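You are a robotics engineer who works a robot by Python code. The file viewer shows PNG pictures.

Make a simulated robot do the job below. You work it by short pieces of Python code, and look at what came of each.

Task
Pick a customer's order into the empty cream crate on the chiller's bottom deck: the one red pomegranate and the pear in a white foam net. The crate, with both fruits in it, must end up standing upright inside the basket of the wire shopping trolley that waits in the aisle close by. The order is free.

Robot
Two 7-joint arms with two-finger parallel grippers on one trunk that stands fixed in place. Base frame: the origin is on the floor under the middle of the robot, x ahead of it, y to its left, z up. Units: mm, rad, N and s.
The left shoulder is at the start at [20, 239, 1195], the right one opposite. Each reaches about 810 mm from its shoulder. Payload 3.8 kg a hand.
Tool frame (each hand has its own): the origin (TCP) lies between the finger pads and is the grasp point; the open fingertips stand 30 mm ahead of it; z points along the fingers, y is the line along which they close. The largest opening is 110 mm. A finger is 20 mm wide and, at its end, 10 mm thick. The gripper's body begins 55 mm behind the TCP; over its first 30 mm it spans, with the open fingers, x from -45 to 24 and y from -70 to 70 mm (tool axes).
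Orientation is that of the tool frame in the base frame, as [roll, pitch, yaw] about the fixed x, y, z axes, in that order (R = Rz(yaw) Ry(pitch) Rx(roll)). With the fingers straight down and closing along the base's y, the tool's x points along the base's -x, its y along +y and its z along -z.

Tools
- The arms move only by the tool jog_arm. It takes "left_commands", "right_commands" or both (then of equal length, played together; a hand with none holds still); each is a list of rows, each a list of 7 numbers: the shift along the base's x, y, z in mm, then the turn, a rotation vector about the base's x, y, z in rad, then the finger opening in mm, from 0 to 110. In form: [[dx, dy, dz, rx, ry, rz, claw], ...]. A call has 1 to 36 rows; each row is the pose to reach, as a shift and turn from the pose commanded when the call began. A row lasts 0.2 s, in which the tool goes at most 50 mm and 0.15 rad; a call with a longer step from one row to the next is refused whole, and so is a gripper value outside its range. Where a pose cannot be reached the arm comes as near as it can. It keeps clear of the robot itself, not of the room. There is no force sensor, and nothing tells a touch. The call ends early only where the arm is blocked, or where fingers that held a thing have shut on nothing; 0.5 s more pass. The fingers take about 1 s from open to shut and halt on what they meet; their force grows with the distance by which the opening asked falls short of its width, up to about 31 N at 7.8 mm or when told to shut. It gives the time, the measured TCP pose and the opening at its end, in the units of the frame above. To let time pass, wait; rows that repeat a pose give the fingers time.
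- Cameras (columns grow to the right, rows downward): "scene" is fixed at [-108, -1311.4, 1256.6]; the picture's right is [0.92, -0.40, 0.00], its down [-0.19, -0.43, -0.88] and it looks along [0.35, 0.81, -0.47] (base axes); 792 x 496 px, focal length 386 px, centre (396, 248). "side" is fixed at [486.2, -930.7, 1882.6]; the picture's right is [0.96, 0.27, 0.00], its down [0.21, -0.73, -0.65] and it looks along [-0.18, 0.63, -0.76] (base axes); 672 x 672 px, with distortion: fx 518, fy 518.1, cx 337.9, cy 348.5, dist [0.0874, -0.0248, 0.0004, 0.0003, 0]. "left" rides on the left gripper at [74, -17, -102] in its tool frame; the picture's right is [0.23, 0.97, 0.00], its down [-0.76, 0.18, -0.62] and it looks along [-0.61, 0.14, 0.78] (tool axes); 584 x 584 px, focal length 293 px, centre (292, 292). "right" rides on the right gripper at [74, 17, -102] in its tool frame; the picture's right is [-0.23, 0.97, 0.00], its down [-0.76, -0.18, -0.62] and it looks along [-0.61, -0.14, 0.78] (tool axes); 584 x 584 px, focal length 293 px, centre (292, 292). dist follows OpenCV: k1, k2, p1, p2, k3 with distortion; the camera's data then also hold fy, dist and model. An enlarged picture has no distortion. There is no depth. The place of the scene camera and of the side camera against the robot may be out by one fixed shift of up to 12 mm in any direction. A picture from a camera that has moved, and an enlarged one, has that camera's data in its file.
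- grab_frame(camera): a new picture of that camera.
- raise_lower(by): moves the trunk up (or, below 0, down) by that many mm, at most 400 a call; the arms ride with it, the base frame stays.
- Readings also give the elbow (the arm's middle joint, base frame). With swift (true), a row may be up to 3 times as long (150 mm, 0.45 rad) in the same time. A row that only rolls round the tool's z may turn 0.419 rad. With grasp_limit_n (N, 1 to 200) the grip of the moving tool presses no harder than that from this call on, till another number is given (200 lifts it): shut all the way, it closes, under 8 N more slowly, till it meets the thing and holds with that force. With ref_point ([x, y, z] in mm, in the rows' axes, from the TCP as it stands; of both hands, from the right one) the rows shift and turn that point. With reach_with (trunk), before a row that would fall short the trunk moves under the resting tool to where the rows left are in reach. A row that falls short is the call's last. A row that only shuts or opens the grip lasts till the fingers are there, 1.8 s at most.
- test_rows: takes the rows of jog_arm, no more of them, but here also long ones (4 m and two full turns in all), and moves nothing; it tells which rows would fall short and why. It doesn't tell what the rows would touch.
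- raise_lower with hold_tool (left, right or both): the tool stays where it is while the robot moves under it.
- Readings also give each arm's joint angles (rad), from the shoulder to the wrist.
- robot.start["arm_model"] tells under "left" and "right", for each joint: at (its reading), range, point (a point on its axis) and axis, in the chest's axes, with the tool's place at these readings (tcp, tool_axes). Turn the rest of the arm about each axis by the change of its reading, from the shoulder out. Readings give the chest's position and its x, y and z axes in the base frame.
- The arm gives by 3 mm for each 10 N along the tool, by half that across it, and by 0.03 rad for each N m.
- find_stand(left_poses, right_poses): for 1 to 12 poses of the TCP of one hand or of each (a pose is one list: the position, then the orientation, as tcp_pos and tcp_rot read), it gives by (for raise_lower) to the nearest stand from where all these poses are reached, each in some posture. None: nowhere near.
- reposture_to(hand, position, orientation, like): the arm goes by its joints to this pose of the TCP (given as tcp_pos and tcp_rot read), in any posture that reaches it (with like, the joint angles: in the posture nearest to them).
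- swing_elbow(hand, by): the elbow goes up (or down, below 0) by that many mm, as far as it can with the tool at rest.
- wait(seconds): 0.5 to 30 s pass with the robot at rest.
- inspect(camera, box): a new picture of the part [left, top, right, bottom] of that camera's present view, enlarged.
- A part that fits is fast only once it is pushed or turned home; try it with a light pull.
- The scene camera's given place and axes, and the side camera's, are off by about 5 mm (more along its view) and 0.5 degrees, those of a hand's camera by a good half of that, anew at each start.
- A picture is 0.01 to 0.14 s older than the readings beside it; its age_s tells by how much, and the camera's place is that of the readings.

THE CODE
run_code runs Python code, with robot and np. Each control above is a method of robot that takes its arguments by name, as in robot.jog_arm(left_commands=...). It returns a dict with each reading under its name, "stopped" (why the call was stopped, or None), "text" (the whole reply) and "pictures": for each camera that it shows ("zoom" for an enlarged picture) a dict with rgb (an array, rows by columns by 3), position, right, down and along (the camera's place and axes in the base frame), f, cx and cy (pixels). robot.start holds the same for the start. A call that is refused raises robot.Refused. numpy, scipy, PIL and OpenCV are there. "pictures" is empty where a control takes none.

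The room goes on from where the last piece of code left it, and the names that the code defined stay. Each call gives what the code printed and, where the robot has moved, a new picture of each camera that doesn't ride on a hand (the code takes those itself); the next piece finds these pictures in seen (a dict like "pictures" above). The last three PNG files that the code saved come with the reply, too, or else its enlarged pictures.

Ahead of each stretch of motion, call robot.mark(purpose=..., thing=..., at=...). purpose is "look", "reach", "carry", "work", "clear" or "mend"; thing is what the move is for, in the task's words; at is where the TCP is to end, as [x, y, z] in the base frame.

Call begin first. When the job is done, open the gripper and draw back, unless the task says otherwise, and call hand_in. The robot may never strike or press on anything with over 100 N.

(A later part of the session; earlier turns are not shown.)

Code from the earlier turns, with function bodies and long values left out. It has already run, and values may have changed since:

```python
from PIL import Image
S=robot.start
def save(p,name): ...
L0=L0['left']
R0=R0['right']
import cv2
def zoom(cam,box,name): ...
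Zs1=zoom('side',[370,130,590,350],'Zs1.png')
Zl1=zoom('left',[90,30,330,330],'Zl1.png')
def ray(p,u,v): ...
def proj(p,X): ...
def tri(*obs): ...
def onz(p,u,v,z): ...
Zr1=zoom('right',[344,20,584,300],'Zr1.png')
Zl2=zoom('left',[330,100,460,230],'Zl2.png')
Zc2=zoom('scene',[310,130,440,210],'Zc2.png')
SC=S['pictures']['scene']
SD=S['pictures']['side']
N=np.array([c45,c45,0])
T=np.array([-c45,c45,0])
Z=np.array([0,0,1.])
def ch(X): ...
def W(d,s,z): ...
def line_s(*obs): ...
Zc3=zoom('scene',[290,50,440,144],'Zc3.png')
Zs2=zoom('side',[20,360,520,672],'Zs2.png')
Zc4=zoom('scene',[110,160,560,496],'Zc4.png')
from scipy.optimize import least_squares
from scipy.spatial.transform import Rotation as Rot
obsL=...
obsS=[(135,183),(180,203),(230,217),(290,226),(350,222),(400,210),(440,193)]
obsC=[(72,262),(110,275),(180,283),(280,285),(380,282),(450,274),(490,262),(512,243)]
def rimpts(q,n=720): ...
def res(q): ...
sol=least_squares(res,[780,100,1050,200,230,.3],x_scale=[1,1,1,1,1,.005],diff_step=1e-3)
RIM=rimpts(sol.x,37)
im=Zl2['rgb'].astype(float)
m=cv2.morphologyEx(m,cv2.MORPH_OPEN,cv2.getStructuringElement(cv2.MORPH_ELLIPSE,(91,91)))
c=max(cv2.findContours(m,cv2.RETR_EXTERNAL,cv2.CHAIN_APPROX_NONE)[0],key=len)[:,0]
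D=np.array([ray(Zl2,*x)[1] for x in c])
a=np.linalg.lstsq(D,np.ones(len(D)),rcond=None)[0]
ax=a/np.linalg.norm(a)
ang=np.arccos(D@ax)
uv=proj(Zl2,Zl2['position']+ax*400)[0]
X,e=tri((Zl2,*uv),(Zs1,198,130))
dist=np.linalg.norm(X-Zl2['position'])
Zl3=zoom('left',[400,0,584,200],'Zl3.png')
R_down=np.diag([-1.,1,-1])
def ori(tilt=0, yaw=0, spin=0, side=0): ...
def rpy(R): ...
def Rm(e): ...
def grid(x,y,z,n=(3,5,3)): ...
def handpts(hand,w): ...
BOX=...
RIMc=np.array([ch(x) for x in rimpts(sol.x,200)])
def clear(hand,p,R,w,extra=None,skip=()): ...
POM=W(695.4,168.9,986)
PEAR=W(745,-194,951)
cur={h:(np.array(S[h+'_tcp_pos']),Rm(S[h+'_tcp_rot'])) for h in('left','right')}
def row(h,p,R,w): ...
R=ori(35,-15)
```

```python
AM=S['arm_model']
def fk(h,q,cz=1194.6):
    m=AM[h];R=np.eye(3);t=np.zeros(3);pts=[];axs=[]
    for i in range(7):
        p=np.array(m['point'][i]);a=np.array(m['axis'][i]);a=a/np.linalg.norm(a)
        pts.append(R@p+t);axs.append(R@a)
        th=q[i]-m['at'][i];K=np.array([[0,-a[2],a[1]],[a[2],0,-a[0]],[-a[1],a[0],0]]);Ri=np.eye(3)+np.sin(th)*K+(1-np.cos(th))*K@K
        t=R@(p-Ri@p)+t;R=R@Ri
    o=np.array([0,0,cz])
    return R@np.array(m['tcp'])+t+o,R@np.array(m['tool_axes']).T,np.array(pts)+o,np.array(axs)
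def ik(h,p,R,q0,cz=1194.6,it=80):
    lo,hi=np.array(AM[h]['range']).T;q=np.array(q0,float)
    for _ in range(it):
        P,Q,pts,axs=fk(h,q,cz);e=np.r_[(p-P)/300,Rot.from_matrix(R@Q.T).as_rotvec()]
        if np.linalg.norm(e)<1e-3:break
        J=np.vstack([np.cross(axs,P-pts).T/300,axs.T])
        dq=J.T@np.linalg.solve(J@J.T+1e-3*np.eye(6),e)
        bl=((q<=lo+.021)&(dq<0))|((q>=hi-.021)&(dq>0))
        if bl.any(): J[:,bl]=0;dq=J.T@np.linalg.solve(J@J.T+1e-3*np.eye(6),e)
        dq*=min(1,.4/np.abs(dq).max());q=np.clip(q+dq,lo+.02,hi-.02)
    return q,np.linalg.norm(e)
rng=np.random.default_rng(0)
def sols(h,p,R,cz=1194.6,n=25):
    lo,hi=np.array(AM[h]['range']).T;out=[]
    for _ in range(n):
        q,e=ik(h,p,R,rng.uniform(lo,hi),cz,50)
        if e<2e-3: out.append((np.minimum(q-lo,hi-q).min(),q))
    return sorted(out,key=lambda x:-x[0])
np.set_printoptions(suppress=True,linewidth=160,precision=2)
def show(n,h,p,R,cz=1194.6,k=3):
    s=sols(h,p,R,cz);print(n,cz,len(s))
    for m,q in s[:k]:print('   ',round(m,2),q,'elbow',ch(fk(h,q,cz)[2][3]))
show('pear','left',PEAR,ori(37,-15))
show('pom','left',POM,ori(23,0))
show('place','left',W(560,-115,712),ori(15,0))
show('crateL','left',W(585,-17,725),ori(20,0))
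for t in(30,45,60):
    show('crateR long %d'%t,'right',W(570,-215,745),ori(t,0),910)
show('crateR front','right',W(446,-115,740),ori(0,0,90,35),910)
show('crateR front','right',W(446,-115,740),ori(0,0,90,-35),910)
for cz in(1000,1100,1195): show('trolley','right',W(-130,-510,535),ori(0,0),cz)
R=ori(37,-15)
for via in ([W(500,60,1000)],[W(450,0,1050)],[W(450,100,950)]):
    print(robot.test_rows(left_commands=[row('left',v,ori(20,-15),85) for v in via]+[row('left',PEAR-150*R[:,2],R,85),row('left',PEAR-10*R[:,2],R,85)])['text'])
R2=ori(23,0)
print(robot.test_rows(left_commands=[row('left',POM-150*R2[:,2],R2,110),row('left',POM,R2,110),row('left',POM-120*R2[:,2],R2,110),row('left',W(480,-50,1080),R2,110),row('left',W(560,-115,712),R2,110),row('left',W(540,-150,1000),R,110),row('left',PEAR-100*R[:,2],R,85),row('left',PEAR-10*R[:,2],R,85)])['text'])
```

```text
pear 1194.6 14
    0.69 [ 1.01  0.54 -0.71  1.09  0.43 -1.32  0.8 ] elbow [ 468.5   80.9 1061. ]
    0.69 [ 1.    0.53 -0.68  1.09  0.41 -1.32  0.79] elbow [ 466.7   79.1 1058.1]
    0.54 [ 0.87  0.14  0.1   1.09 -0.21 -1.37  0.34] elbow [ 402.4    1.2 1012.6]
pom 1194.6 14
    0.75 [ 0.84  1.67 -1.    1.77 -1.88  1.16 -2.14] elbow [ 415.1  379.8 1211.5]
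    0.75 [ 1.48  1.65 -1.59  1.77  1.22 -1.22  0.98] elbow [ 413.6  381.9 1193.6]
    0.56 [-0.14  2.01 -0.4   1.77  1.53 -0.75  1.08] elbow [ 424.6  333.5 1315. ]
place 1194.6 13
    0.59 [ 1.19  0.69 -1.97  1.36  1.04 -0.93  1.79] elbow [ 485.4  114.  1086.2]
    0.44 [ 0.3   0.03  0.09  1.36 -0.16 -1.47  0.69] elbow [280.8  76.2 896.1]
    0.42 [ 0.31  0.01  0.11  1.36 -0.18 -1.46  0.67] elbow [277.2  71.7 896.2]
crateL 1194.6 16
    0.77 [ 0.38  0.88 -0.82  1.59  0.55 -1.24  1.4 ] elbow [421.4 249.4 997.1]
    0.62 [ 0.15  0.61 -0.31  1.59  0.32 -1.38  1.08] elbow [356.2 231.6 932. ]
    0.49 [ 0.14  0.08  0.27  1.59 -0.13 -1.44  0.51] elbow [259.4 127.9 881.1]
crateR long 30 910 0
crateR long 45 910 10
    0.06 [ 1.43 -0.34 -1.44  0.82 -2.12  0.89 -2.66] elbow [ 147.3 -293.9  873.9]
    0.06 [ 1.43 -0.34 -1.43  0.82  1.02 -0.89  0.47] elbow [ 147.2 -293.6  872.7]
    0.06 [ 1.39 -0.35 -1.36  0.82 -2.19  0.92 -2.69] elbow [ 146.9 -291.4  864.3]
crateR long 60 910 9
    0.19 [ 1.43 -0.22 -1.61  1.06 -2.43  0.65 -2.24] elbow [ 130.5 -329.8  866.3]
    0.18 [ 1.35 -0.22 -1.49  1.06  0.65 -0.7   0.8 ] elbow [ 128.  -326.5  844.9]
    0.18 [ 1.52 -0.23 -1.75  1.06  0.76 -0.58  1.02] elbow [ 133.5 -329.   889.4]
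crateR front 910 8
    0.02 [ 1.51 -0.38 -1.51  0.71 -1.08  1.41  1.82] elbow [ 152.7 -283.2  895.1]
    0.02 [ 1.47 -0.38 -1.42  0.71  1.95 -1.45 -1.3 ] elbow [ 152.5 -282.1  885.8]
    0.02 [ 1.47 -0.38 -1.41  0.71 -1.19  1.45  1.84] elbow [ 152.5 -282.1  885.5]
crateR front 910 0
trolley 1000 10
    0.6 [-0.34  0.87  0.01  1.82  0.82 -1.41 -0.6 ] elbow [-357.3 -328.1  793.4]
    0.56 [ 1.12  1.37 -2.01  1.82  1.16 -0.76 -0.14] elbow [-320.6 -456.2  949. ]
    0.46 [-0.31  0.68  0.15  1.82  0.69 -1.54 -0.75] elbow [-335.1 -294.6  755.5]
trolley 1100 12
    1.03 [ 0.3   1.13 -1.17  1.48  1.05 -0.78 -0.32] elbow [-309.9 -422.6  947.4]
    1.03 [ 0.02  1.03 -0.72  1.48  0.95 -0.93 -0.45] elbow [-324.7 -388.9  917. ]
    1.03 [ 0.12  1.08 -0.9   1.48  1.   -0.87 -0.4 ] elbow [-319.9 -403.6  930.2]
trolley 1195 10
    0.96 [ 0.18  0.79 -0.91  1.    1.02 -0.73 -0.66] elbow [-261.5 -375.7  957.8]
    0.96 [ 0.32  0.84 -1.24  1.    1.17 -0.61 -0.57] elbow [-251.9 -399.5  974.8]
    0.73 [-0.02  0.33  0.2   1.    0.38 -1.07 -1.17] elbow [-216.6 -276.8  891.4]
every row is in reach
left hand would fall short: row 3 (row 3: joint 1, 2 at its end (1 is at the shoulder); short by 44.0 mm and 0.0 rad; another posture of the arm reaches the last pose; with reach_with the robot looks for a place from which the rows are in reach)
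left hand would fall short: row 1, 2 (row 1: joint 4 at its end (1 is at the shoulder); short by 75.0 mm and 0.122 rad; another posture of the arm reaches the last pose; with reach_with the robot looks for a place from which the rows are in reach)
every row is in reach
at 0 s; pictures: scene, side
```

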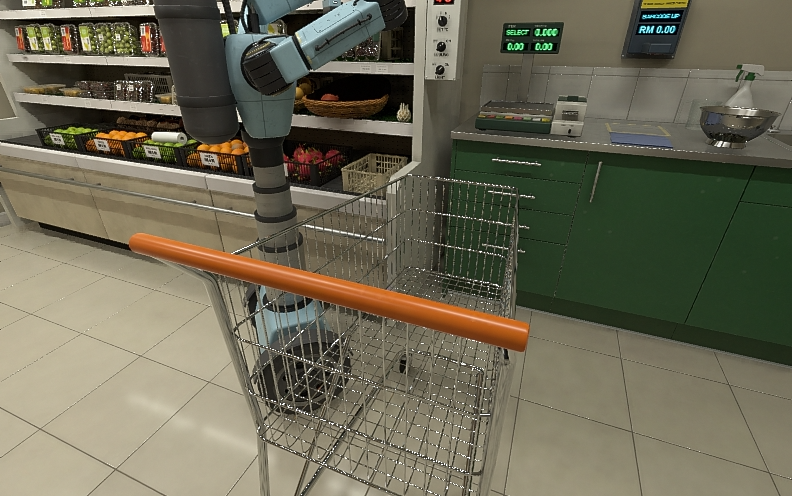

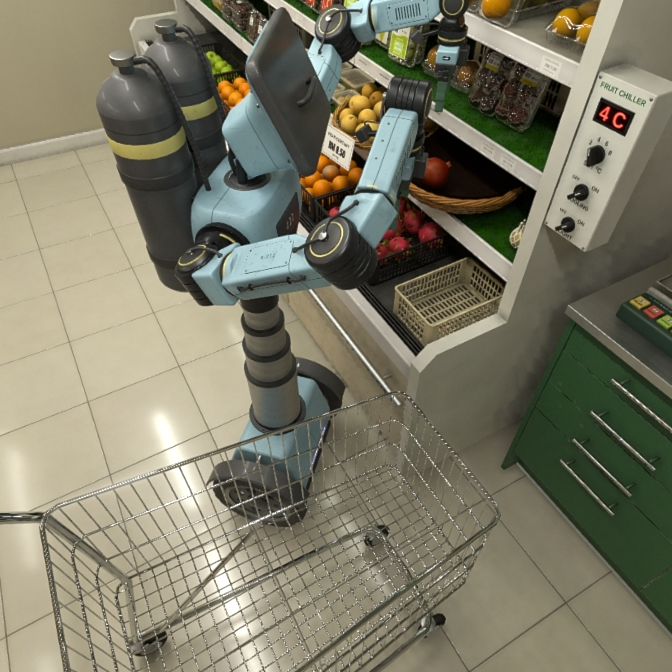

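```python
from scipy.interpolate import PchipInterpolator
cur={'left':(np.array([372.0,468.5,1302.4]),R_down.copy()),'right':(np.array([356.5,-15.1,1287.0]),R_down.copy())}
wid={'left':110,'right':110}
def curve(h,wps,start=None,v=42,wv=.12):
    p0,R0,w0=start if start else (*cur[h],wid[h])
    K=[np.r_[p0,0,0,0,w0]]+[np.r_[p,Rot.from_matrix(R@R0.T).as_rotvec(),w] for p,R,w in wps];K=np.array(K)
    seg=np.maximum(np.linalg.norm(np.diff(K[:,:3],axis=0),axis=1)/v,np.linalg.norm(np.diff(K[:,3:6],axis=0),axis=1)/wv)+1e-6
    u=np.r_[0,np.cumsum(seg)]
    B=np.array([N,T,Z]);K[:,:3]=K[:,:3]@B.T
    F=PchipInterpolator(u,K)(np.linspace(0,u[-1],400));F[:,:3]=F[:,:3]@B
    L=np.r_[0,np.cumsum(np.maximum(np.linalg.norm(np.diff(F[:,:3],axis=0),axis=1)/v,np.linalg.norm(np.diff(F[:,3:6],axis=0),axis=1)/wv))]
    return F,L,R0
def path(h,wps,v=42,wv=.12,ramp=(2,2),start=None,n=None):
    F,L,R0=curve(h,wps,start,v,wv)
    def prof(n): i=np.arange(n); return np.minimum(1,np.minimum((i+1)/(ramp[0]+1),(n-i)/(ramp[1]+1)))
    if n is None:
        n=1
        while prof(n).sum()<L[-1]:n+=1
    s=np.cumsum(prof(n));s=s/s[-1]*L[-1]
    G=np.stack([np.interp(s,L,F[:,j]) for j in range(7)],1)
    return [(g[:3],Rot.from_rotvec(g[3:6]).as_matrix()@R0,float(np.clip(g[6],0,110))) for g in G]
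def rows(h,P): return [[float(x) for x in row(h,*p)] for p in P]
def test(**k): return robot.test_rows(**{h+'_commands':rows(h,P) for h,P in k.items()})['text']
def minclear(h,P,**k): return sorted([(*clear(h,*p,**k)[0],i) for i,p in enumerate(P)])[:3]
def go(opts={},**k):
    global last
    r=robot.jog_arm(**{h+'_commands':rows(h,P) for h,P in k.items()},**opts);last=r
    for h,P in k.items():
        cur[h]=(P[-1][0].copy(),P[-1][1].copy());wid[h]=P[-1][2]
        print(h,'at',ch(r[h+'_tcp_pos']),'err',ch(np.array(r[h+'_tcp_pos'])-cur[h][0]),'rot err deg',np.degrees(Rot.from_matrix(Rm(r[h+'_tcp_rot'])@cur[h][1].T).as_rotvec()),'w',r[h+'_width'],'q',r[h+'_joint angles'],'elbow',ch(r[h+'_elbow']))
    print('stopped',r['stopped'],'clock',r['clock'],'chest',r['chest position']);return r
Rp=ori(38,-14);Gp=PEAR-9*Rp[:,2];PRE=Gp-95*Rp[:,2];print(ch(PRE),ch(Gp))
for via in[(590,-30,1150),(580,0,1100),(570,20,1090),(560,-20,1080),(540,20,1080),(540,50,1090),(520,0,1050),(580,60,1120)]:
    P=path('left',[(W(*via),ori(18,-25),95),(PRE,Rp,86)])
    P2=P+path('left',[(Gp,Rp,86)],start=P[-1])
    print(via,len(P),minclear('left',P),test(left=P2)[:150])
```

```text
[ 682.9 -178.5 1033. ] [ 739.6 -192.7  958.1]
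(590, -30, 1150) 12 [(22, 'body', 'shelf2', 10), (22, 'finger', 'wicker', 8), (24, 'body', 'shelf2', 11)] left hand would fall short: row 15, 16, 17 (row 15: joint 1, 2 at its end (1 is at the shoulder); short by 14.0 mm and 0.0 rad; another posture of the
(580, 0, 1100) 13 [(-3, 'finger', 'wicker', 8), (2, 'finger', 'wicker', 9), (12, 'finger', 'wicker', 7)] left hand would fall short: row 16, 17, 18 (row 16: joint 1, 2 at its end (1 is at the shoulder); short by 14.0 mm and 0.0 rad; another posture of the
(570, 20, 1090) 14 [(-11, 'finger', 'wicker', 9), (-1, 'finger', 'wicker', 8), (1, 'finger', 'wicker', 10)] left hand would fall short: row 17, 18, 19 (row 17: joint 1, 2 at its end (1 is at the shoulder); short by 14.0 mm and 0.0 rad; another posture of the
(560, -20, 1080) 13 [(7, 'finger', 'wicker', 8), (12, 'finger', 'wicker', 7), (12, 'finger', 'wicker', 9)] left hand would fall short: row 16, 17, 18 (row 16: joint 1, 2 at its end (1 is at the shoulder); short by 14.0 mm and 0.0 rad; another posture of the
(540, 20, 1080) 14 [(-1, 'finger', 'wicker', 9), (0, 'finger', 'wicker', 8), (7, 'finger', 'wicker', 10)] left hand would fall short: row 17, 18, 19 (row 17: joint 1, 2 at its end (1 is at the shoulder); short by 14.0 mm and 0.0 rad; another posture of the
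(540, 50, 1090) 15 [(-8, 'finger', 'wicker', 9), (-6, 'finger', 'wicker', 10), (1, 'finger', 'wicker', 8)] left hand would fall short: row 18, 19, 20 (row 18: joint 1, 2 at its end (1 is at the shoulder); short by 14.0 mm and 0.0 rad; another posture of the
(520, 0, 1050) 15 [(10, 'finger', 'wicker', 9), (11, 'finger', 'wicker', 10), (13, 'finger', 'wicker', 8)] left hand would fall short: row 18, 19, 20 (row 18: joint 1, 2 at its end (1 is at the shoulder); short by 14.0 mm and 0.0 rad; another posture of the
(580, 60, 1120) 14 [(-8, 'finger', 'wicker', 10), (-7, 'finger', 'wicker', 9), (12, 'finger', 'wicker', 8)] left hand would fall short: row 17, 18, 19 (row 17: joint 1, 2 at its end (1 is at the shoulder); short by 14.0 mm and 0.0 rad; another posture of the
at 0 s; pictures: scene, side
```

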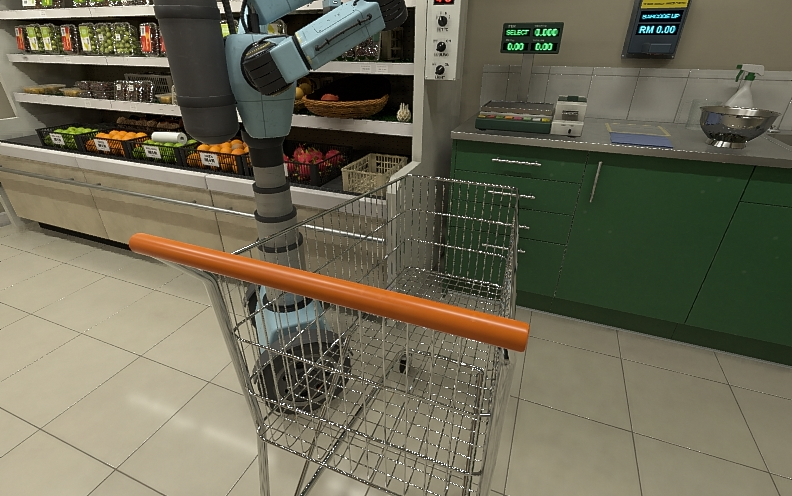

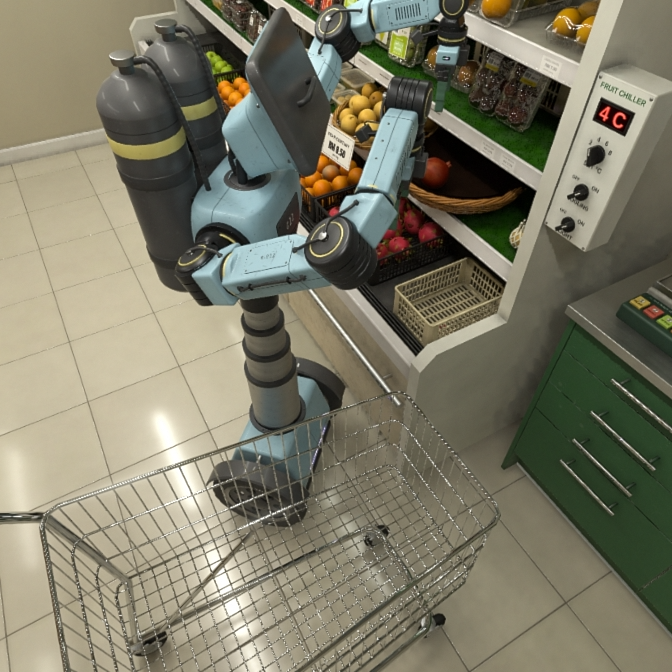

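```python
def armclear(h,q,cz):
    _,_,pts,_=fk(h,q,cz);sh,el,wr=pts[1],pts[3],pts[5]
    P=[np.r_[el,68]]+[np.r_[el+(wr-el)*t,46] for t in np.linspace(.15,.9,8)]+[np.r_[sh+(el-sh)*t,52] for t in np.linspace(.3,.9,5)];P=np.array(P)
    C=np.c_[P[:,:3]@N,P[:,:3]@T,P[:,2]];res=[]
    for n,b in BOX.items():
        b=np.array(b,float);qq=np.maximum(b[:,0]-C,C-b[:,1]);dd=np.linalg.norm(np.maximum(qq,0),axis=1)+np.minimum(qq.max(1),0)-P[:,3];res.append((round(dd.min()),n))
    res.append((round((np.linalg.norm(C[:,None]-RIMc[None],axis=2).min(1)-P[:,3]-13).min()),'wicker'))
    return min(res),ch(el)
BOX['sign']=((530,600),(430,680),(900,1060))
def sim(h,P,q,cz=1194.6,every=1,**k):
    for i,p in enumerate(P):
        q,e=ik(h,p[0],p[1],q,cz)
        if i%every==0 or i==len(P)-1: print(i,ch(p[0]),q,round(e,3),armclear(h,q,cz),clear(h,*p,**k)[0])
    return q
Rg=ori(23,0);Gg=POM-2*Rg[:,2];PREg=Gg-90*Rg[:,2]-8*N
P=path('left',[(W(615,148,1175),ori(17,-10),110),(PREg,Rg,110)])
P2=P+path('left',[(Gg,Rg,110)],start=P[-1])
print(test(left=P2));q=sim('left',P2,S['left_joint angles'],skip=[('finger','shelf1')])
```

```text
every row is in reach
0 [ 594.4   72.7 1299.4] [-0.19  2.22  0.47  1.41  2.18 -1.84  0.18] 0.001 ((142, 'shelf3'), array([ 405.1,  285.8, 1390.4])) (76, 'body', 'shelf3')
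1 [ 594.8   81.7 1292.2] [-0.14  2.18  0.44  1.47  2.15 -1.81  0.26] 0.0 ((144, 'shelf3'), array([ 402.9,  299.9, 1382.8])) (77, 'body', 'plums')
2 [ 596.3   95.1 1278.5] [-0.05  2.11  0.38  1.55  2.08 -1.78  0.37] 0.0 ((146, 'shelf3'), array([ 400.4,  320.4, 1368.1])) (73, 'body', 'plums')
3 [ 598.8  108.4 1260.7] [ 0.04  2.04  0.32  1.63  2.   -1.75  0.49] 0.0 ((149, 'shelf3'), array([ 399.3,  339.9, 1348.7])) (70, 'body', 'plums')
4 [ 602.5  121.5 1238.6] [ 0.15  1.95  0.24  1.72  1.9  -1.73  0.61] 0.0 ((152, 'shelf3'), array([ 400. ,  358. , 1322.8])) (70, 'body', 'plums')
5 [ 607.6  134.3 1211.5] [ 0.31  1.83  0.11  1.81  1.76 -1.74  0.73] 0.001 ((155, 'plums'), array([ 404. ,  373. , 1285.9])) (67, 'finger', 'shelf2')
6 [ 614.2  146.8 1178.7] [ 0.73  1.71 -0.28  1.89  1.6  -1.77  0.83] 0.0 ((145, 'plums'), array([ 406.8,  383.9, 1241.6])) (64, 'finger', 'shelf2')
7 [ 624.4  156.7 1142.5] [ 0.76  1.83 -0.51  1.94  1.58 -1.54  0.9 ] 0.0 ((140, 'plums'), array([ 386. ,  397.8, 1261.7])) (58, 'finger', 'shelf2')
8 [ 637.6  163.6 1106.6] [ 0.76  1.85 -0.64  1.96  1.51 -1.4   0.97] 0.0 ((134, 'plums'), array([ 382.3,  400.3, 1263.8])) (45, 'body', 'shelf2')
9 [ 646.9  167.3 1082.7] [ 0.74  1.85 -0.71  1.95  1.45 -1.32  1.01] 0.0 ((128, 'shelf2'), array([ 384.2,  399.3, 1261.8])) (40, 'body', 'shelf2')
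10 [ 651.5  168.9 1070.7] [ 0.73  1.84 -0.74  1.95  1.42 -1.29  1.03] 0.0 ((120, 'shelf2'), array([ 385.9,  398.4, 1260. ])) (36, 'finger', 'wicker')
11 [ 656.2  168.9 1061.5] [ 0.72  1.83 -0.75  1.93  1.4  -1.27  1.03] 0.001 ((113, 'shelf2'), array([ 389.1,  396.6, 1256.6])) (32, 'body', 'shelf2')
12 [ 665.8  168.9 1043.1] [ 0.7   1.8  -0.78  1.9   1.37 -1.23  1.03] 0.0 ((98, 'shelf2'), array([ 395.7,  392.8, 1248.8])) (27, 'body', 'shelf2')
13 [ 680.2  168.9 1015.5] [ 0.67  1.75 -0.81  1.84  1.33 -1.18  1.02] 0.0 ((78, 'shelf2'), array([ 405.6,  386.3, 1235.4])) (25, 'body', 'shelf2')
14 [689.8 168.9 997. ] [ 0.65  1.71 -0.83  1.79  1.3  -1.15  1.01] 0.0 ((67, 'shelf2'), array([ 412.1,  381.5, 1225.3])) (24, 'body', 'shelf2')
15 [694.6 168.9 987.8] [ 0.65  1.69 -0.83  1.77  1.29 -1.14  1.01] 0.001 ((62, 'shelf2'), array([ 415.2,  378.9, 1220.1])) (19, 'cam', 'wicker')
at 0 s; pictures: scene, side
```

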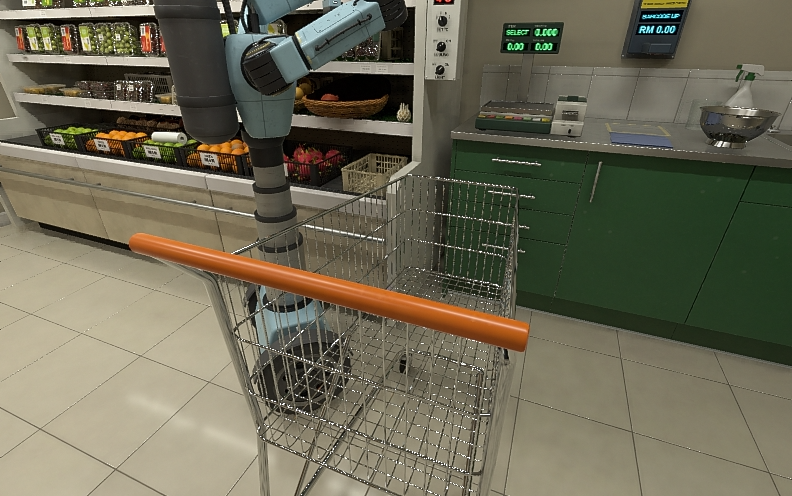

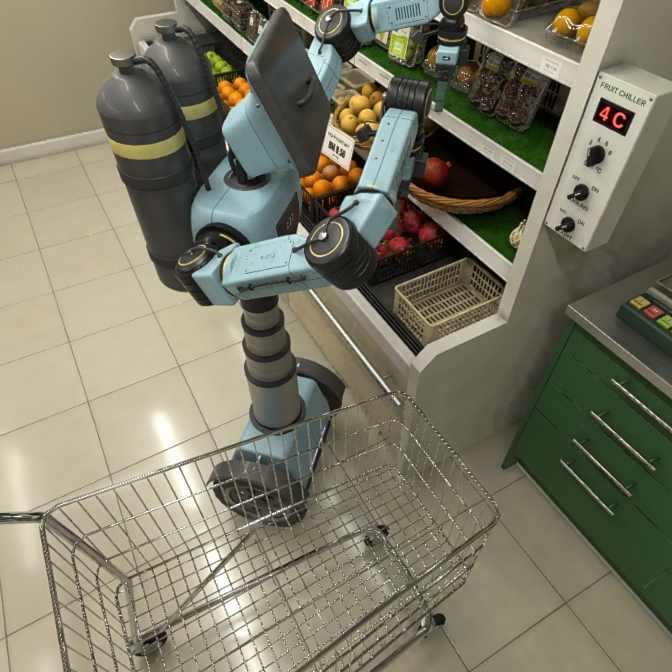

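```python
robot.mark(purpose='reach',thing='red pomegranate',at=[float(x) for x in Gg])
go(left=P)
def cam(c,name=None):
    p=robot.grab_frame(camera=c)['pictures'][c]
    if name: save(p,name)
    return p
def zoom(cam,box,name):
    p=robot.inspect(camera=cam,box=box)['pictures']['zoom']; save(p,name); return p
L1=cam('left','L1.png')
Zs5=zoom('side',[380,60,530,210],'Zs5.png')
Zc7=zoom('scene',[260,20,400,120],'Zc7.png')
```

```text
left at [ 651.7  169.2 1069.9] err [ 0.3  0.3 -0.8] rot err deg [ 0.01 -0.04  0.  ] w 110.1 q [0.646, 1.871, -0.693, 1.948, 1.438, -1.244, 1.04] elbow [ 386.3  397.3 1270.1]
stopped None clock 2.6 chest [0.3, -1.0, 1194.5]
at 3 s; pictures: scene, side, L1.png, Zs5.png, Zc7.png
```

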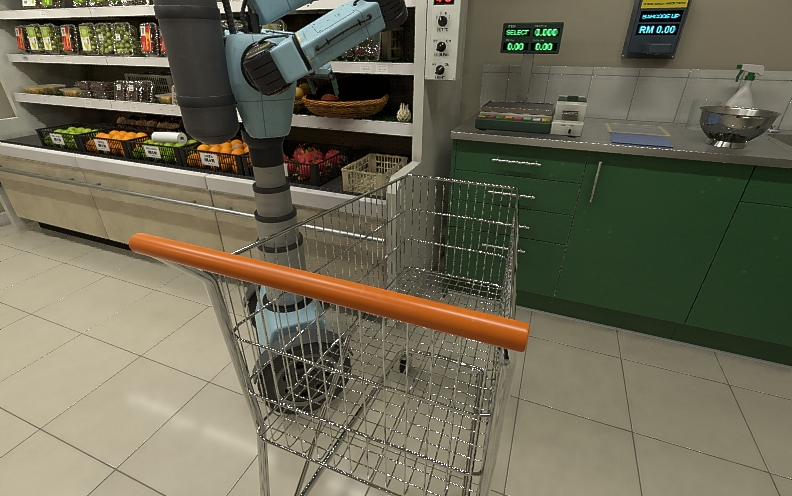

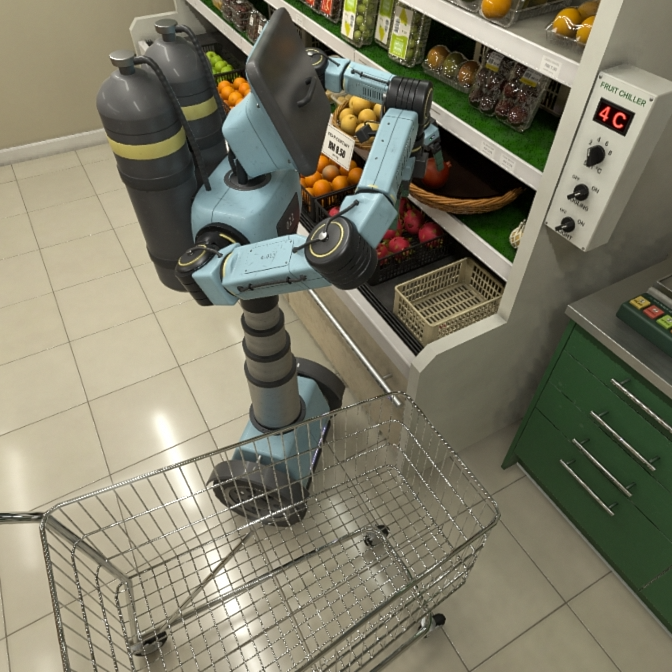

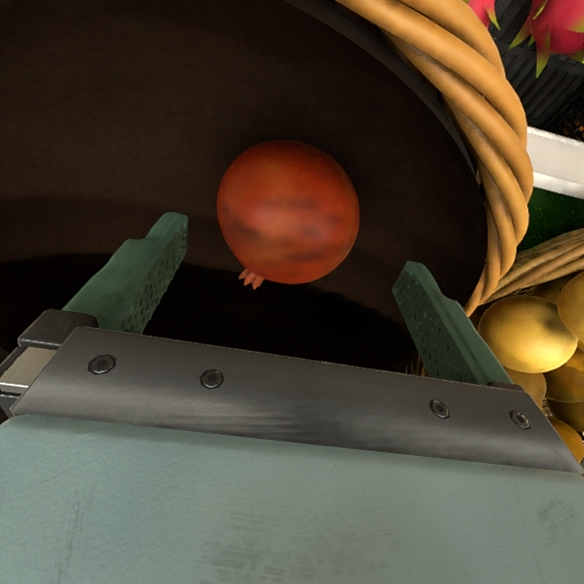

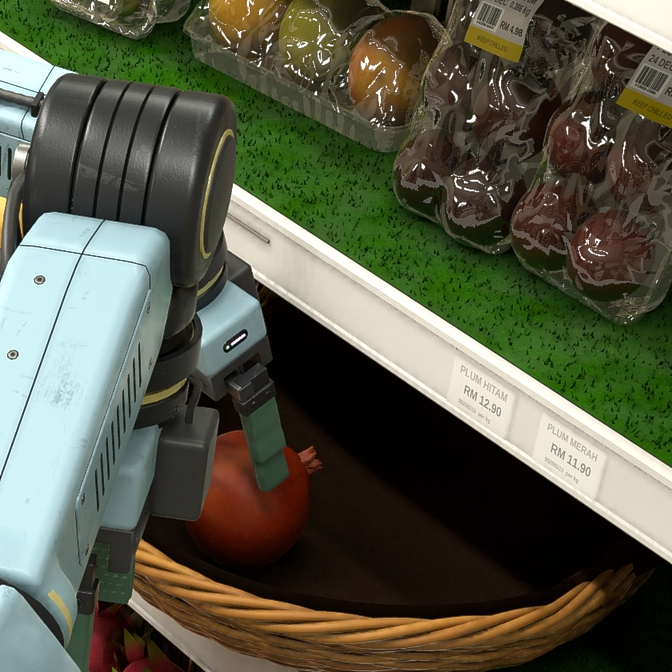

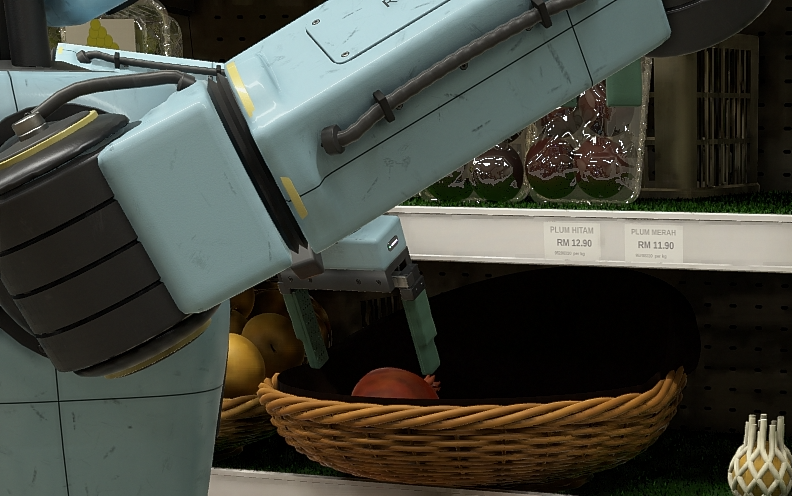

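```python
Zl4=zoom('left',[140,100,440,400],'Zl4.png')
def redfit(p,seed,k=61,thr=55):
    im=cv2.GaussianBlur(p['rgb'],(3,3),0).astype(float);m=((im[...,0]>thr)&(im[...,0]>1.75*im[...,1])).astype(np.uint8)
    m=cv2.morphologyEx(m,cv2.MORPH_CLOSE,np.ones((5,5),np.uint8))
    cs=cv2.findContours(m,cv2.RETR_EXTERNAL,cv2.CHAIN_APPROX_NONE)[0];c=[c for c in cs if cv2.pointPolygonTest(c,seed,False)>0][0]
    m[:]=0;cv2.drawContours(m,[c],-1,1,-1)
    m=cv2.morphologyEx(m,cv2.MORPH_OPEN,cv2.getStructuringElement(cv2.MORPH_ELLIPSE,(k,k)))
    c=max(cv2.findContours(m,cv2.RETR_EXTERNAL,cv2.CHAIN_APPROX_NONE)[0],key=len)[:,0]
    D=np.array([ray(p,*x)[1] for x in c]);a=np.linalg.lstsq(D,np.ones(len(D)),rcond=None)[0];ax=a/np.linalg.norm(a)
    return proj(p,p['position']+ax*400)[0],np.arccos(D@ax),c
uv1,ang1,c1=redfit(Zl4,(288,220))
X,e=tri((Zl2,*uv),(Zl4,*uv1));print(ch(X),e,np.linalg.norm(X-Zl4['position'])*np.sin([ang1.min(),ang1.mean(),ang1.max()]),np.linalg.norm(X-Zl2['position'])*np.sin(ang.mean()))
def overlay(p,pts,name,lines=()):
    im=p['rgb'].copy()
    for u,v in proj(p,pts): cv2.circle(im,(int(round(u)),int(round(v))),2,(0,255,255),-1)
    for l in lines: cv2.polylines(im,[np.round(proj(p,l)).astype(np.int32)],False,(255,0,255),1)
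    Image.fromarray(im).save(name)
pt=np.array(last['left_tcp_pos']);Rt=Rm(last['left_tcp_rot'])
tips=np.array([pt+Rt@np.array([x,y,z]) for x in(-10,10) for y in(-55,55) for z in(30,0,-30)])
overlay(Zl4,tips,'o1.png');overlay(Zc7,tips,'o2.png');overlay(Zs5,tips,'o3.png')
print('in tool',Rt.T@(X-pt))
print('rail1',line_s((L1,560,139),(Zl3,440,93)),line_s((L1,560,193),(Zl3,440,93)),line_s((L1,560,134),(Zl3,380,66)))
```

```text
[698.1 167.7 989.5] [1.2, 1.2] [46.2  48.29 50.5 ] 46.683655910545625
in tool [-11.17  -1.46  92.11]
rail1 (array([729.4, 702.2]), array([0., 0.])) (array([661.5, 941.3]), array([0., 0.])) (array([660.4, 854.3]), array([-0.,  0.]))
at 3 s; pictures: o1.png, o2.png, o3.png
```

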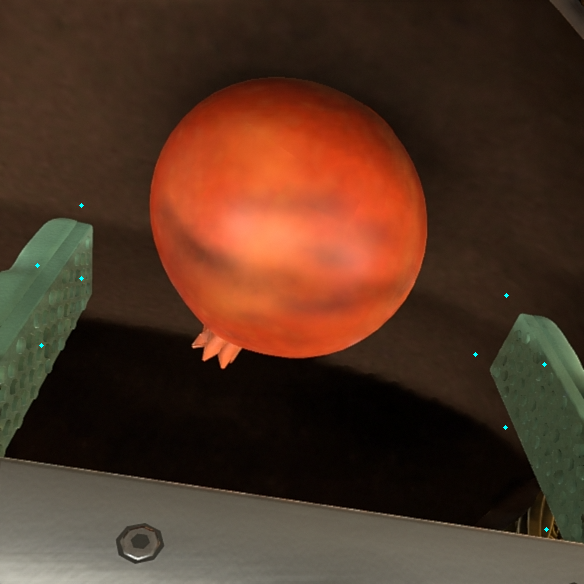

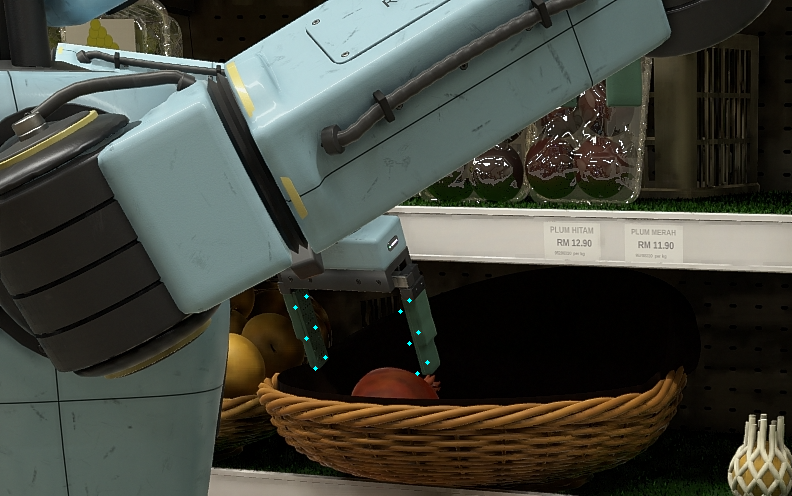

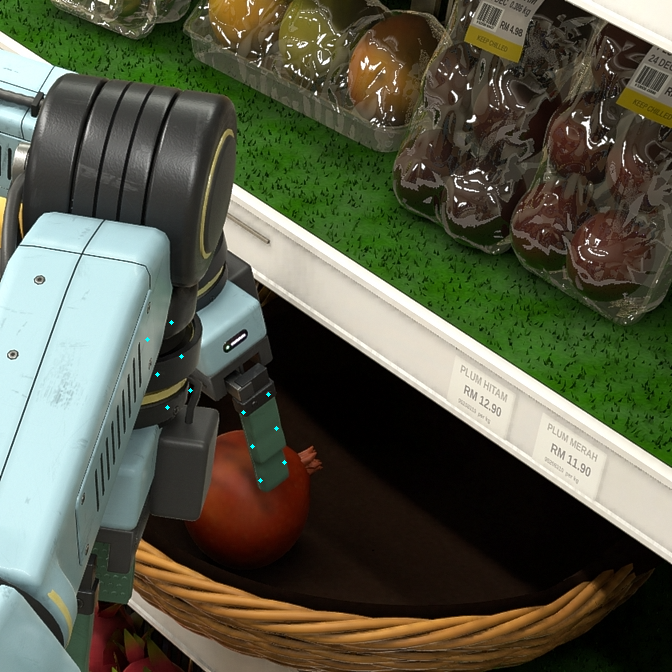

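```python
Zr4=zoom('right',[144,100,444,400],'Zr4.png')
ptr=np.array(last['right_tcp_pos']);Rtr=Rm(last['right_tcp_rot'])
overlay(Zr4,np.array([ptr+Rtr@np.array([x,y,z]) for x in(-10,10) for y in(-55,55) for z in(30,0,-30)]),'o1.png')
Zl5=zoom('left',[60,190,220,350],'Zl5.png')
Zs6=zoom('side',[380,245,510,365],'Zs6.png')
```

```text
at 3 s; pictures: o1.png, Zl5.png, Zs6.png
```

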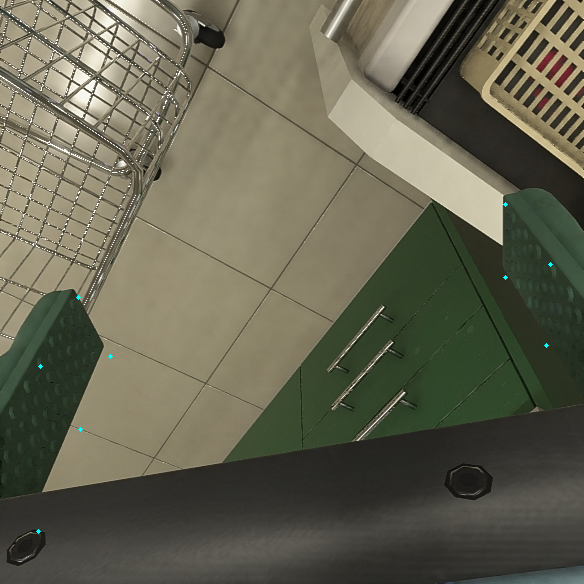

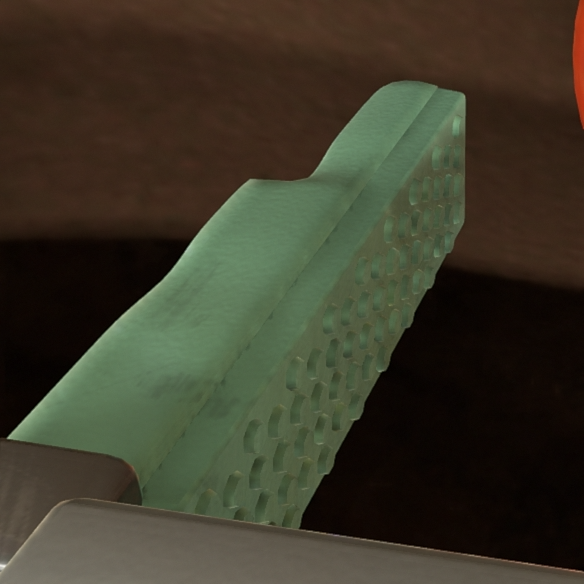

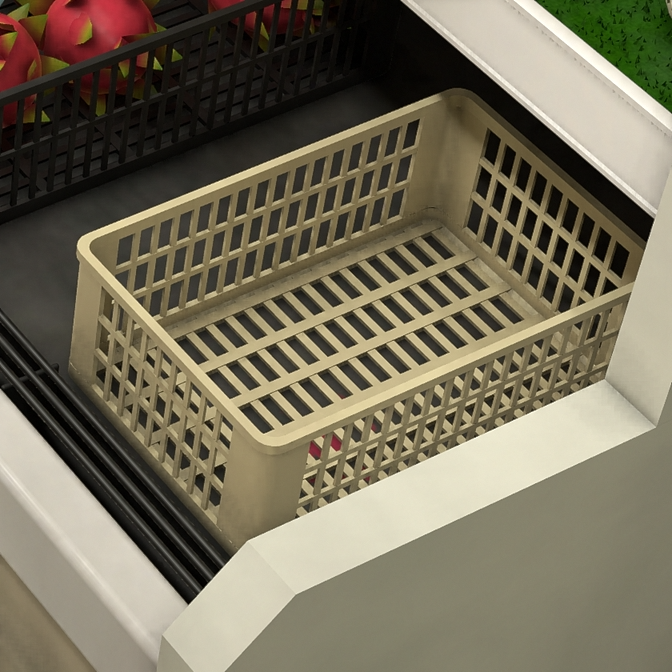

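```python
def which(p):
    x=np.array(p['position'])
    if np.linalg.norm(x-SC['position'])<1:return 'scene'
    if np.linalg.norm(x-SD['position'])<1:return 'side'
    return p['cam']
for p in(L0,Zl1,Zl2,Zl3,L1,Zl4,Zl5):p['cam']='left'
for p in(R0,Zr1,Zr4):p['cam']='right'
CN=['left','right','scene','side']
def corr(p,c):
    M=np.array([p['right'],p['down'],p['along']]).T;q=dict(p);q['position']=np.array(p['position'])+M@c[:3]
    M2=M@Rot.from_rotvec(np.radians(c[3:])).as_matrix();q['right'],q['down'],q['along']=M2.T;return q
feats=dict(A=[(Zs6,78,243),(Zc2,193,242),(Zr1,365,32),(Zl1,280,53)],B=[(Zs6,270,446),(Zc2,441,277),(Zr1,184,268),(Zl1,132,188)],C=[(Zc2,593,171),(Zr1,377,421)],D=[(Zs6,458,88),(Zc2,368,147),(Zr1,567,249)],
 pear=[(Zc3,601,350),(Zr1,520,501),(Zl1,307,499)],peartop=[(Zc3,604,287),(Zr1,563,540),(Zl1,297,534)],pom=[(Zs5,248,499),(Zl2,*uv),(Zl4,*uv1)],crown=[(Zs5,315,459),(Zl2,306,480),(Zc7,435,383),(Zl4,213,355)],
 label=[(Zc3,400,100),(Zs1,358,58),(Zl1,428,540)],w_in=[(Zs6,606,378),(Zc2,622,195)],w_out=[(Zs6,657,427),(Zc2,677,200)],wf_out=[(Zs6,296,593),(Zr4,329,116),(Zl1,2,196)],wf_in=[(Zs6,250,540),(Zr4,351,78),(Zl1,27,168),(Zc2,493,289)],
 FL=[(Zs2,511,266),(Zc4,505,22)],FR=[(Zs2,642,428),(Zc4,666,42)])
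known=[(Zl4,pt,Rt,(1,-1),(92,226)),(Zl4,pt,Rt,(-1,-1),(92,294)),(Zl4,pt,Rt,(1,1),(521,314)),(Zl4,pt,Rt,(-1,1),(490,370)),
(Zr4,ptr,Rtr,(1,-1),(75,289)),(Zr4,ptr,Rtr,(-1,-1),(104,346)),(Zr4,ptr,Rtr,(1,1),(503,195)),(Zr4,ptr,Rtr,(-1,1),(503,264)),
(Zc7,pt,Rt,(1,1),(317,369)),(Zc7,pt,Rt,(-1,1),(328,358))]
names=list(feats);X0=np.array([tri(*feats[n])[0] for n in names])
def resb(x):
    C=x[:24].reshape(4,6);hw=x[24];Xs=x[25:].reshape(-1,3);r=[]
    for n,X in zip(names,Xs):
        for p,u,v in feats[n]:
            q=corr(p,C[CN.index(which(p))]);z=(X-q['position'])@q['along']
            r+=list((proj(q,X)[0]-[u,v])*z/p['f']/(4 if n in('FL','FR') else 1.5))
    for p,o,R,(a,b),uvk in known:
        X=o+R@np.array([a*hw,b*55,30]);q=corr(p,C[CN.index(which(p))]);z=(X-q['position'])@q['along']
        r+=list((proj(q,X)[0]-uvk)*z/p['f']/(.5 if z<300 else 2))
    r+=list((C/np.array([[3,3,3,.3,.3,.3]]*2+[[7,7,9,.45,.45,.45]]*2)).ravel())
    return np.array(r)
sb=least_squares(resb,np.r_[np.zeros(24),9.5,X0.ravel()],loss='soft_l1');CAL=dict(zip(CN,sb.x[:24].reshape(4,6)));print(CAL,sb.x[24],np.sqrt(np.mean(sb.fun**2)))
PT=dict(zip(names,sb.x[25:].reshape(-1,3)))
for n in names:print(n,ch(PT[n]))
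def cc(p): return corr(p,CAL[which(p)])
def cam(c,name=None):
    p=robot.grab_frame(camera=c)['pictures'][c]
    if name: save(p,name)
    return corr(p,CAL[c])
def zoom(c,box,name):
    p=robot.inspect(camera=c,box=box)['pictures']['zoom']; save(p,name); return corr(p,CAL[c])
print('shelf1 top back',line_s((cc(Zc3),600,385),(cc(Zs1),400,379),(cc(Zr1),500,413),(cc(Zl1),300,404),(cc(L1),560,193),(cc(Zl3),440,93)))
print('shelf1 bottom',line_s((cc(Zc3),600,452),(cc(Zs1),400,444),(cc(Zr1),500,332),(cc(L1),560,134),(cc(Zl3),380,66)))
print('shelf2 top back',line_s((cc(Zc3),600,69),(cc(Zs1),450,83),(cc(L0),450,254)))
print('shelf2 bottom',line_s((cc(Zc3),600,130),(cc(Zs1),450,147),(cc(L0),450,209)))
print('grille back',line_s((cc(Zc2),100,359),(cc(Zs6),150,472),(cc(Zr1),150,236),(cc(Zl1),322,24)))
print('lip back',line_s((cc(Zc2),100,379),(cc(Zs6),100,501),(cc(Zr1),150,168),(cc(Zl1),180,71)))
def res2(q):
    P=rimpts(q);r=[]
    for p,ob in((cc(L0),obsL),(cc(Zs1),obsS),(cc(Zc3),obsC),(cc(L1),[(410,10),(470,70),(502,150),(508,220),(490,275)])):
        for u,v in ob:
            o,d=ray(p,u,v);r.append(np.min(np.linalg.norm(np.cross(P-o,d),axis=1)))
    return r
sol=least_squares(res2,sol.x,x_scale=[1,1,1,1,1,.005],diff_step=1e-3);print(sol.x,np.abs(sol.fun).max(),ch(rimpts(sol.x,3)[1]))
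```

```text
{'left': array([-1.26, -3.71,  1.57,  0.41, -0.75,  0.12]), 'right': array([ 0.72,  1.65,  1.27, -0.26,  0.06, -0.07]), 'scene': array([-1.59, -0.88,  1.66,  0.08,  0.05, -0.3 ]), 'side': array([-1.21,  3.57, -1.  ,  0.33, -0.1 ,  0.66])} 9.455275361517193 4.717020758326755
A [441.  -19.4 767.2]
B [ 440.2 -214.4  765.8]
C [ 732.  -217.4  767.8]
D [733.6 -18.  766.3]
pear [ 735.4 -194.8  956.1]
peartop [ 737.4 -196.5 1006.8]
pom [689.3 162.6 992.8]
crown [ 731.2  144.3 1021.8]
label [ 703.9  -21.8 1151.9]
w_in [ 626.3 -278.8  781.9]
w_out [ 624.1 -323.   783.2]
wf_out [ 376.9 -319.2  779.4]
wf_in [ 377.  -277.3  781.8]
FL [ 175.7 -427.1  865.9]
FR [ 174.8 -775.3  867.4]
shelf1 top back (array([657. , 940.6]), array([ 0.1,  4.1, -2.7, -0.3, -2.7,  1.7]))
shelf1 bottom (array([645.5, 887.2]), array([-0.7,  2.4, -1. , -0.4, -0.4]))
shelf2 top back (array([ 711.6, 1177.5]), array([-0.5,  1.5, -1. ]))
shelf2 bottom (array([ 699.3, 1133.7]), array([ 0. , -0.1,  0.1]))
grille back (array([430.6, 670.1]), array([-1.9,  1.8,  1.7, -2.4]))
lip back (array([385.4, 675.7]), array([ 0.4,  0.1, -1. ,  0.8]))
[ 789.78  119.27 1022.65  229.31  203.89    0.05] 7.225139291493563 [ 560.8  119.3 1010.4]
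at 3 s; pictures: none, as the robot has not moved
```

```python
for n in names:print(n,tri(*[(cc(p),u,v) for p,u,v in feats[n]])[1])
feats['wf_in']=[(Zs6,250,540),(Zr4,351,78),(Zl1,27,168)]
sb=least_squares(resb,sb.x,loss='soft_l1');CAL=dict(zip(CN,sb.x[:24].reshape(4,6)));print(CAL,sb.x[24],np.sqrt(np.mean(sb.fun**2)))
PT=dict(zip(names,sb.x[25:].reshape(-1,3)))
for n in names:print(n,ch(PT[n]),tri(*[(cc(p),u,v) for p,u,v in feats[n]])[1])
print(sb.fun[-44:-24])
print(np.linalg.norm(PT['pom']-cc(Zl4)['position'])*np.sin(ang1.mean()),np.linalg.norm(PT['pom']-cc(Zl2)['position'])*np.sin(ang.mean()))
```

```text
A [1.3, 0.2, 1.9, 0.5]
B [0.9, 1.7, 3.4, 1.2]
C [0.3, 0.3]
D [0.2, 1.7, 1.6]
pear [0.7, 1.0, 0.6]
peartop [0.4, 1.2, 1.1]
pom [1.2, 1.2, 1.1]
crown [1.5, 1.0, 0.5, 2.1]
label [1.2, 1.3, 0.3]
w_in [0.1, 0.1]
w_out [0.5, 0.5]
wf_out [18.8, 35.9, 18.8]
wf_in [16.5, 38.5, 19.4, 8.1]
FL [0.8, 0.8]
FR [3.6, 3.6]
{'left': array([-1.33, -3.75,  1.58,  0.4 , -0.74,  0.16]), 'right': array([ 0.69,  1.6 ,  1.25, -0.28,  0.07, -0.06]), 'scene': array([-0.21, -2.41,  1.37,  0.05,  0.03, -0.36]), 'side': array([-1.92,  4.55, -1.36,  0.36, -0.08,  0.68])} 9.454164697403243 4.705130522775788
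A [441.2 -19.4 767.1] [1.6, 0.2, 1.9, 0.6]
B [ 440.3 -214.4  765.8] [1.3, 1.1, 3.4, 1.3]
C [ 732.2 -217.5  768.1] [0.2, 0.2]
D [733.7 -18.1 766.4] [0.1, 1.7, 1.6]
pear [ 735.5 -194.8  956.3] [0.6, 1.0, 0.6]
peartop [ 737.4 -196.4 1007. ] [0.5, 1.2, 1.3]
pom [689.5 162.6 992.7] [1.2, 1.1, 1.0]
crown [ 731.4  144.4 1021.7] [1.4, 1.0, 0.4, 2.0]
label [ 703.9  -21.8 1152. ] [1.1, 1.3, 0.3]
w_in [ 625.5 -279.4  782.7] [0.1, 0.1]
w_out [ 623.2 -323.7  784. ] [0.6, 0.6]
wf_out [ 376.9 -319.1  778.7] [18.7, 35.6, 18.7]
wf_in [ 376.8 -276.6  780.1] [19.9, 36.4, 18.6]
FL [ 174.6 -428.1  867.1] [0.7, 0.7]
FR [ 173.2 -776.   869.2] [3.6, 3.6]
[ 0.23  0.44  0.23  0.23 -0.36 -0.16  0.   -0.43 -0.66 -0.29  0.13 -0.44  0.18  0.19  0.1   0.8   1.06  0.03  0.22  0.36]
45.71965994763897 45.730927992067066
at 3 s; pictures: none, as the robot has not moved
```

```python
feats['wf_in']=[(Zs6,250,540),(Zl1,27,168),(Zc2,493,289)];feats['wf_out']=[(Zs6,296,593),(Zl1,2,196)]
for n in('wf_in','wf_out'):print(tri(*[(cc(p),u,v) for p,u,v in feats[n]]))
print(tri((cc(Zr4),351,78),(cc(Zl1),27,168)),tri((cc(Zs6),250,540),(cc(Zc2),493,289)))
names=[n for n in names if not n.startswith('wf')];X0=np.array([PT[n] for n in names])
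sb=least_squares(resb,np.r_[np.zeros(24),9.5,X0.ravel()],loss='soft_l1');CAL=dict(zip(CN,sb.x[:24].reshape(4,6)));print(CAL,sb.x[24],np.sqrt(np.mean(sb.fun**2)))
PT=dict(zip(names,sb.x[25:].reshape(-1,3)))
for n in names:print(n,ch(PT[n]),tri(*[(cc(p),u,v) for p,u,v in feats[n]])[1])
print(np.linalg.norm(PT['pom']-cc(Zl4)['position'])*np.sin(ang1.mean()),np.linalg.norm(PT['pom']-cc(Zl2)['position'])*np.sin(ang.mean()))
print('shelf1 top back',line_s((cc(Zc3),600,385),(cc(Zs1),400,379),(cc(Zr1),500,413),(cc(Zl1),300,404),(cc(L1),560,193),(cc(Zl3),440,93)))
print('shelf1 bottom',line_s((cc(Zc3),600,452),(cc(Zs1),400,444),(cc(Zr1),500,332),(cc(L1),560,134),(cc(Zl3),380,66)))
print('shelf2 top back',line_s((cc(Zc3),600,69),(cc(Zs1),450,83),(cc(L0),450,254)))
print('shelf2 bottom',line_s((cc(Zc3),600,130),(cc(Zs1),450,147),(cc(L0),450,209)))
print('grille back',line_s((cc(Zc2),100,359),(cc(Zs6),150,472),(cc(Zr1),150,236),(cc(Zl1),322,24)))
print('lip back',line_s((cc(Zc2),100,379),(cc(Zs6),100,501),(cc(Zr1),150,168),(cc(Zl1),180,71)))
sol=least_squares(res2,sol.x,x_scale=[1,1,1,1,1,.005],diff_step=1e-3);print(sol.x,np.abs(sol.fun).max(),ch(rimpts(sol.x,3)[1]))
```

```text
(array([463.4,  71.1, 782. ]), [0.7, 1.1, 1.4])
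(array([493.1,  41.3, 779.7]), [0.6, 0.6])
(array([454.5,  38.3, 724.4]), [22.7, 22.7]) (array([463.2,  68.4, 783.9]), [0.1, 0.1])
{'left': array([-2.88, -4.53,  1.82,  0.12, -0.21,  0.12]), 'right': array([ 0.51,  2.03,  1.06, -0.14,  0.1 ,  0.1 ]), 'scene': array([ 2.45, -0.65, -0.46,  0.05, -0.03, -0.32]), 'side': array([ 2.53,  1.92, -0.52,  0.23, -0.07,  0.37])} 9.448135653012802 0.47496764624522314
A [445.2 -18.1 764.6] [0.8, 0.5, 0.4, 0.5]
B [ 445.4 -214.1  762.9] [0.2, 1.4, 1.1, 0.1]
C [ 735. -217.  766.] [0.1, 0.1]
D [738.6 -16.6 764. ] [0.6, 1.8, 2.1]
pear [ 740.  -194.5  954.2] [0.4, 0.3, 0.2]
peartop [ 741.6 -196.3 1005.2] [0.8, 1.4, 1.2]
pom [691.9 163.7 991.1] [1.4, 0.9, 0.6]
crown [ 733.9  145.5 1020.7] [1.5, 0.4, 0.6, 1.5]
label [ 706.1  -21.4 1151.4] [1.5, 1.7, 0.4]
w_in [ 633.1 -277.6  779.3] [0.2, 0.2]
w_out [ 631.2 -321.9  780.5] [0.3, 0.3]
FL [ 181.3 -427.5  863.6] [1.1, 1.1]
FR [ 182.  -776.9  864.8] [4.1, 4.1]
46.27665485153475 45.984818858919326
shelf1 top back (array([659.4, 939.8]), array([ 0.2,  2.5, -2.6, -1.9, -0.6,  2.5]))
shelf1 bottom (array([646.9, 887.1]), array([ 0.1,  0.4, -1.1,  1.4, -0.7]))
shelf2 top back (array([ 713.6, 1177.3]), array([-0.3,  0.7, -0.5]))
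shelf2 bottom (array([ 701.3, 1133.5]), array([ 0.4, -1. ,  0.7]))
grille back (array([434.6, 667.2]), array([-2.2,  0.7,  4. , -3.6]))
lip back (array([389.8, 672.3]), array([-0.1, -0.9,  1.7, -0.8]))
[ 774.13  121.18 1017.52  210.08  201.29    0.03] 4.18260864306262 [ 564.2  121.2 1010.5]
at 3 s; pictures: none, as the robot has not moved
```

```python
POM=PT['pom'];PEAR=PT['pear']
BOX['shelf1']=((647,1100),(-280,1500),(886,940));BOX['shelf2']=((701,1100),(-280,1500),(1132,1178));BOX['lip']=((345,435),(-280,1500),(0,678))
BOX['wall_low']=((375,1200),(-323,-277),(0,781));BOX['wall_nose']=((325,420),(-323,-277),(0,750))
RIMc=np.array([ch(x) for x in rimpts(sol.x,200)])
Rg=ori(24,0);Gg=POM-1*Rg[:,2]
P=path('left',[(Gg-58*Rg[:,2],Rg,110),(Gg,Rg,110)],v=26,ramp=(1,2))
mc=minclear('left',P,skip=[('finger','shelf1')]);print(mc,test(left=P))
assert mc[0][0]>12
go(left=P)
L2=cam('left','L2.png')
Zc8=zoom('scene',[260,20,400,120],'Zc8.png')
```

```text
[(16, 'cam', 'wicker', 4), (20, 'body', 'shelf2', 2), (20, 'body', 'shelf2', 3)] every row is in reach
left at [691.6 164.4 991.3] err [ 0.2  0.7 -0.8] rot err deg [0.06 0.13 0.01] w 110.1 q [0.557, 1.705, -0.752, 1.798, 1.274, -1.127, 1.04] elbow [ 414.5  375.5 1226. ]
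stopped None clock 4.1 chest [0.1, -1.1, 1194.5]
at 4 s; pictures: scene, side, L2.png, Zc8.png
```

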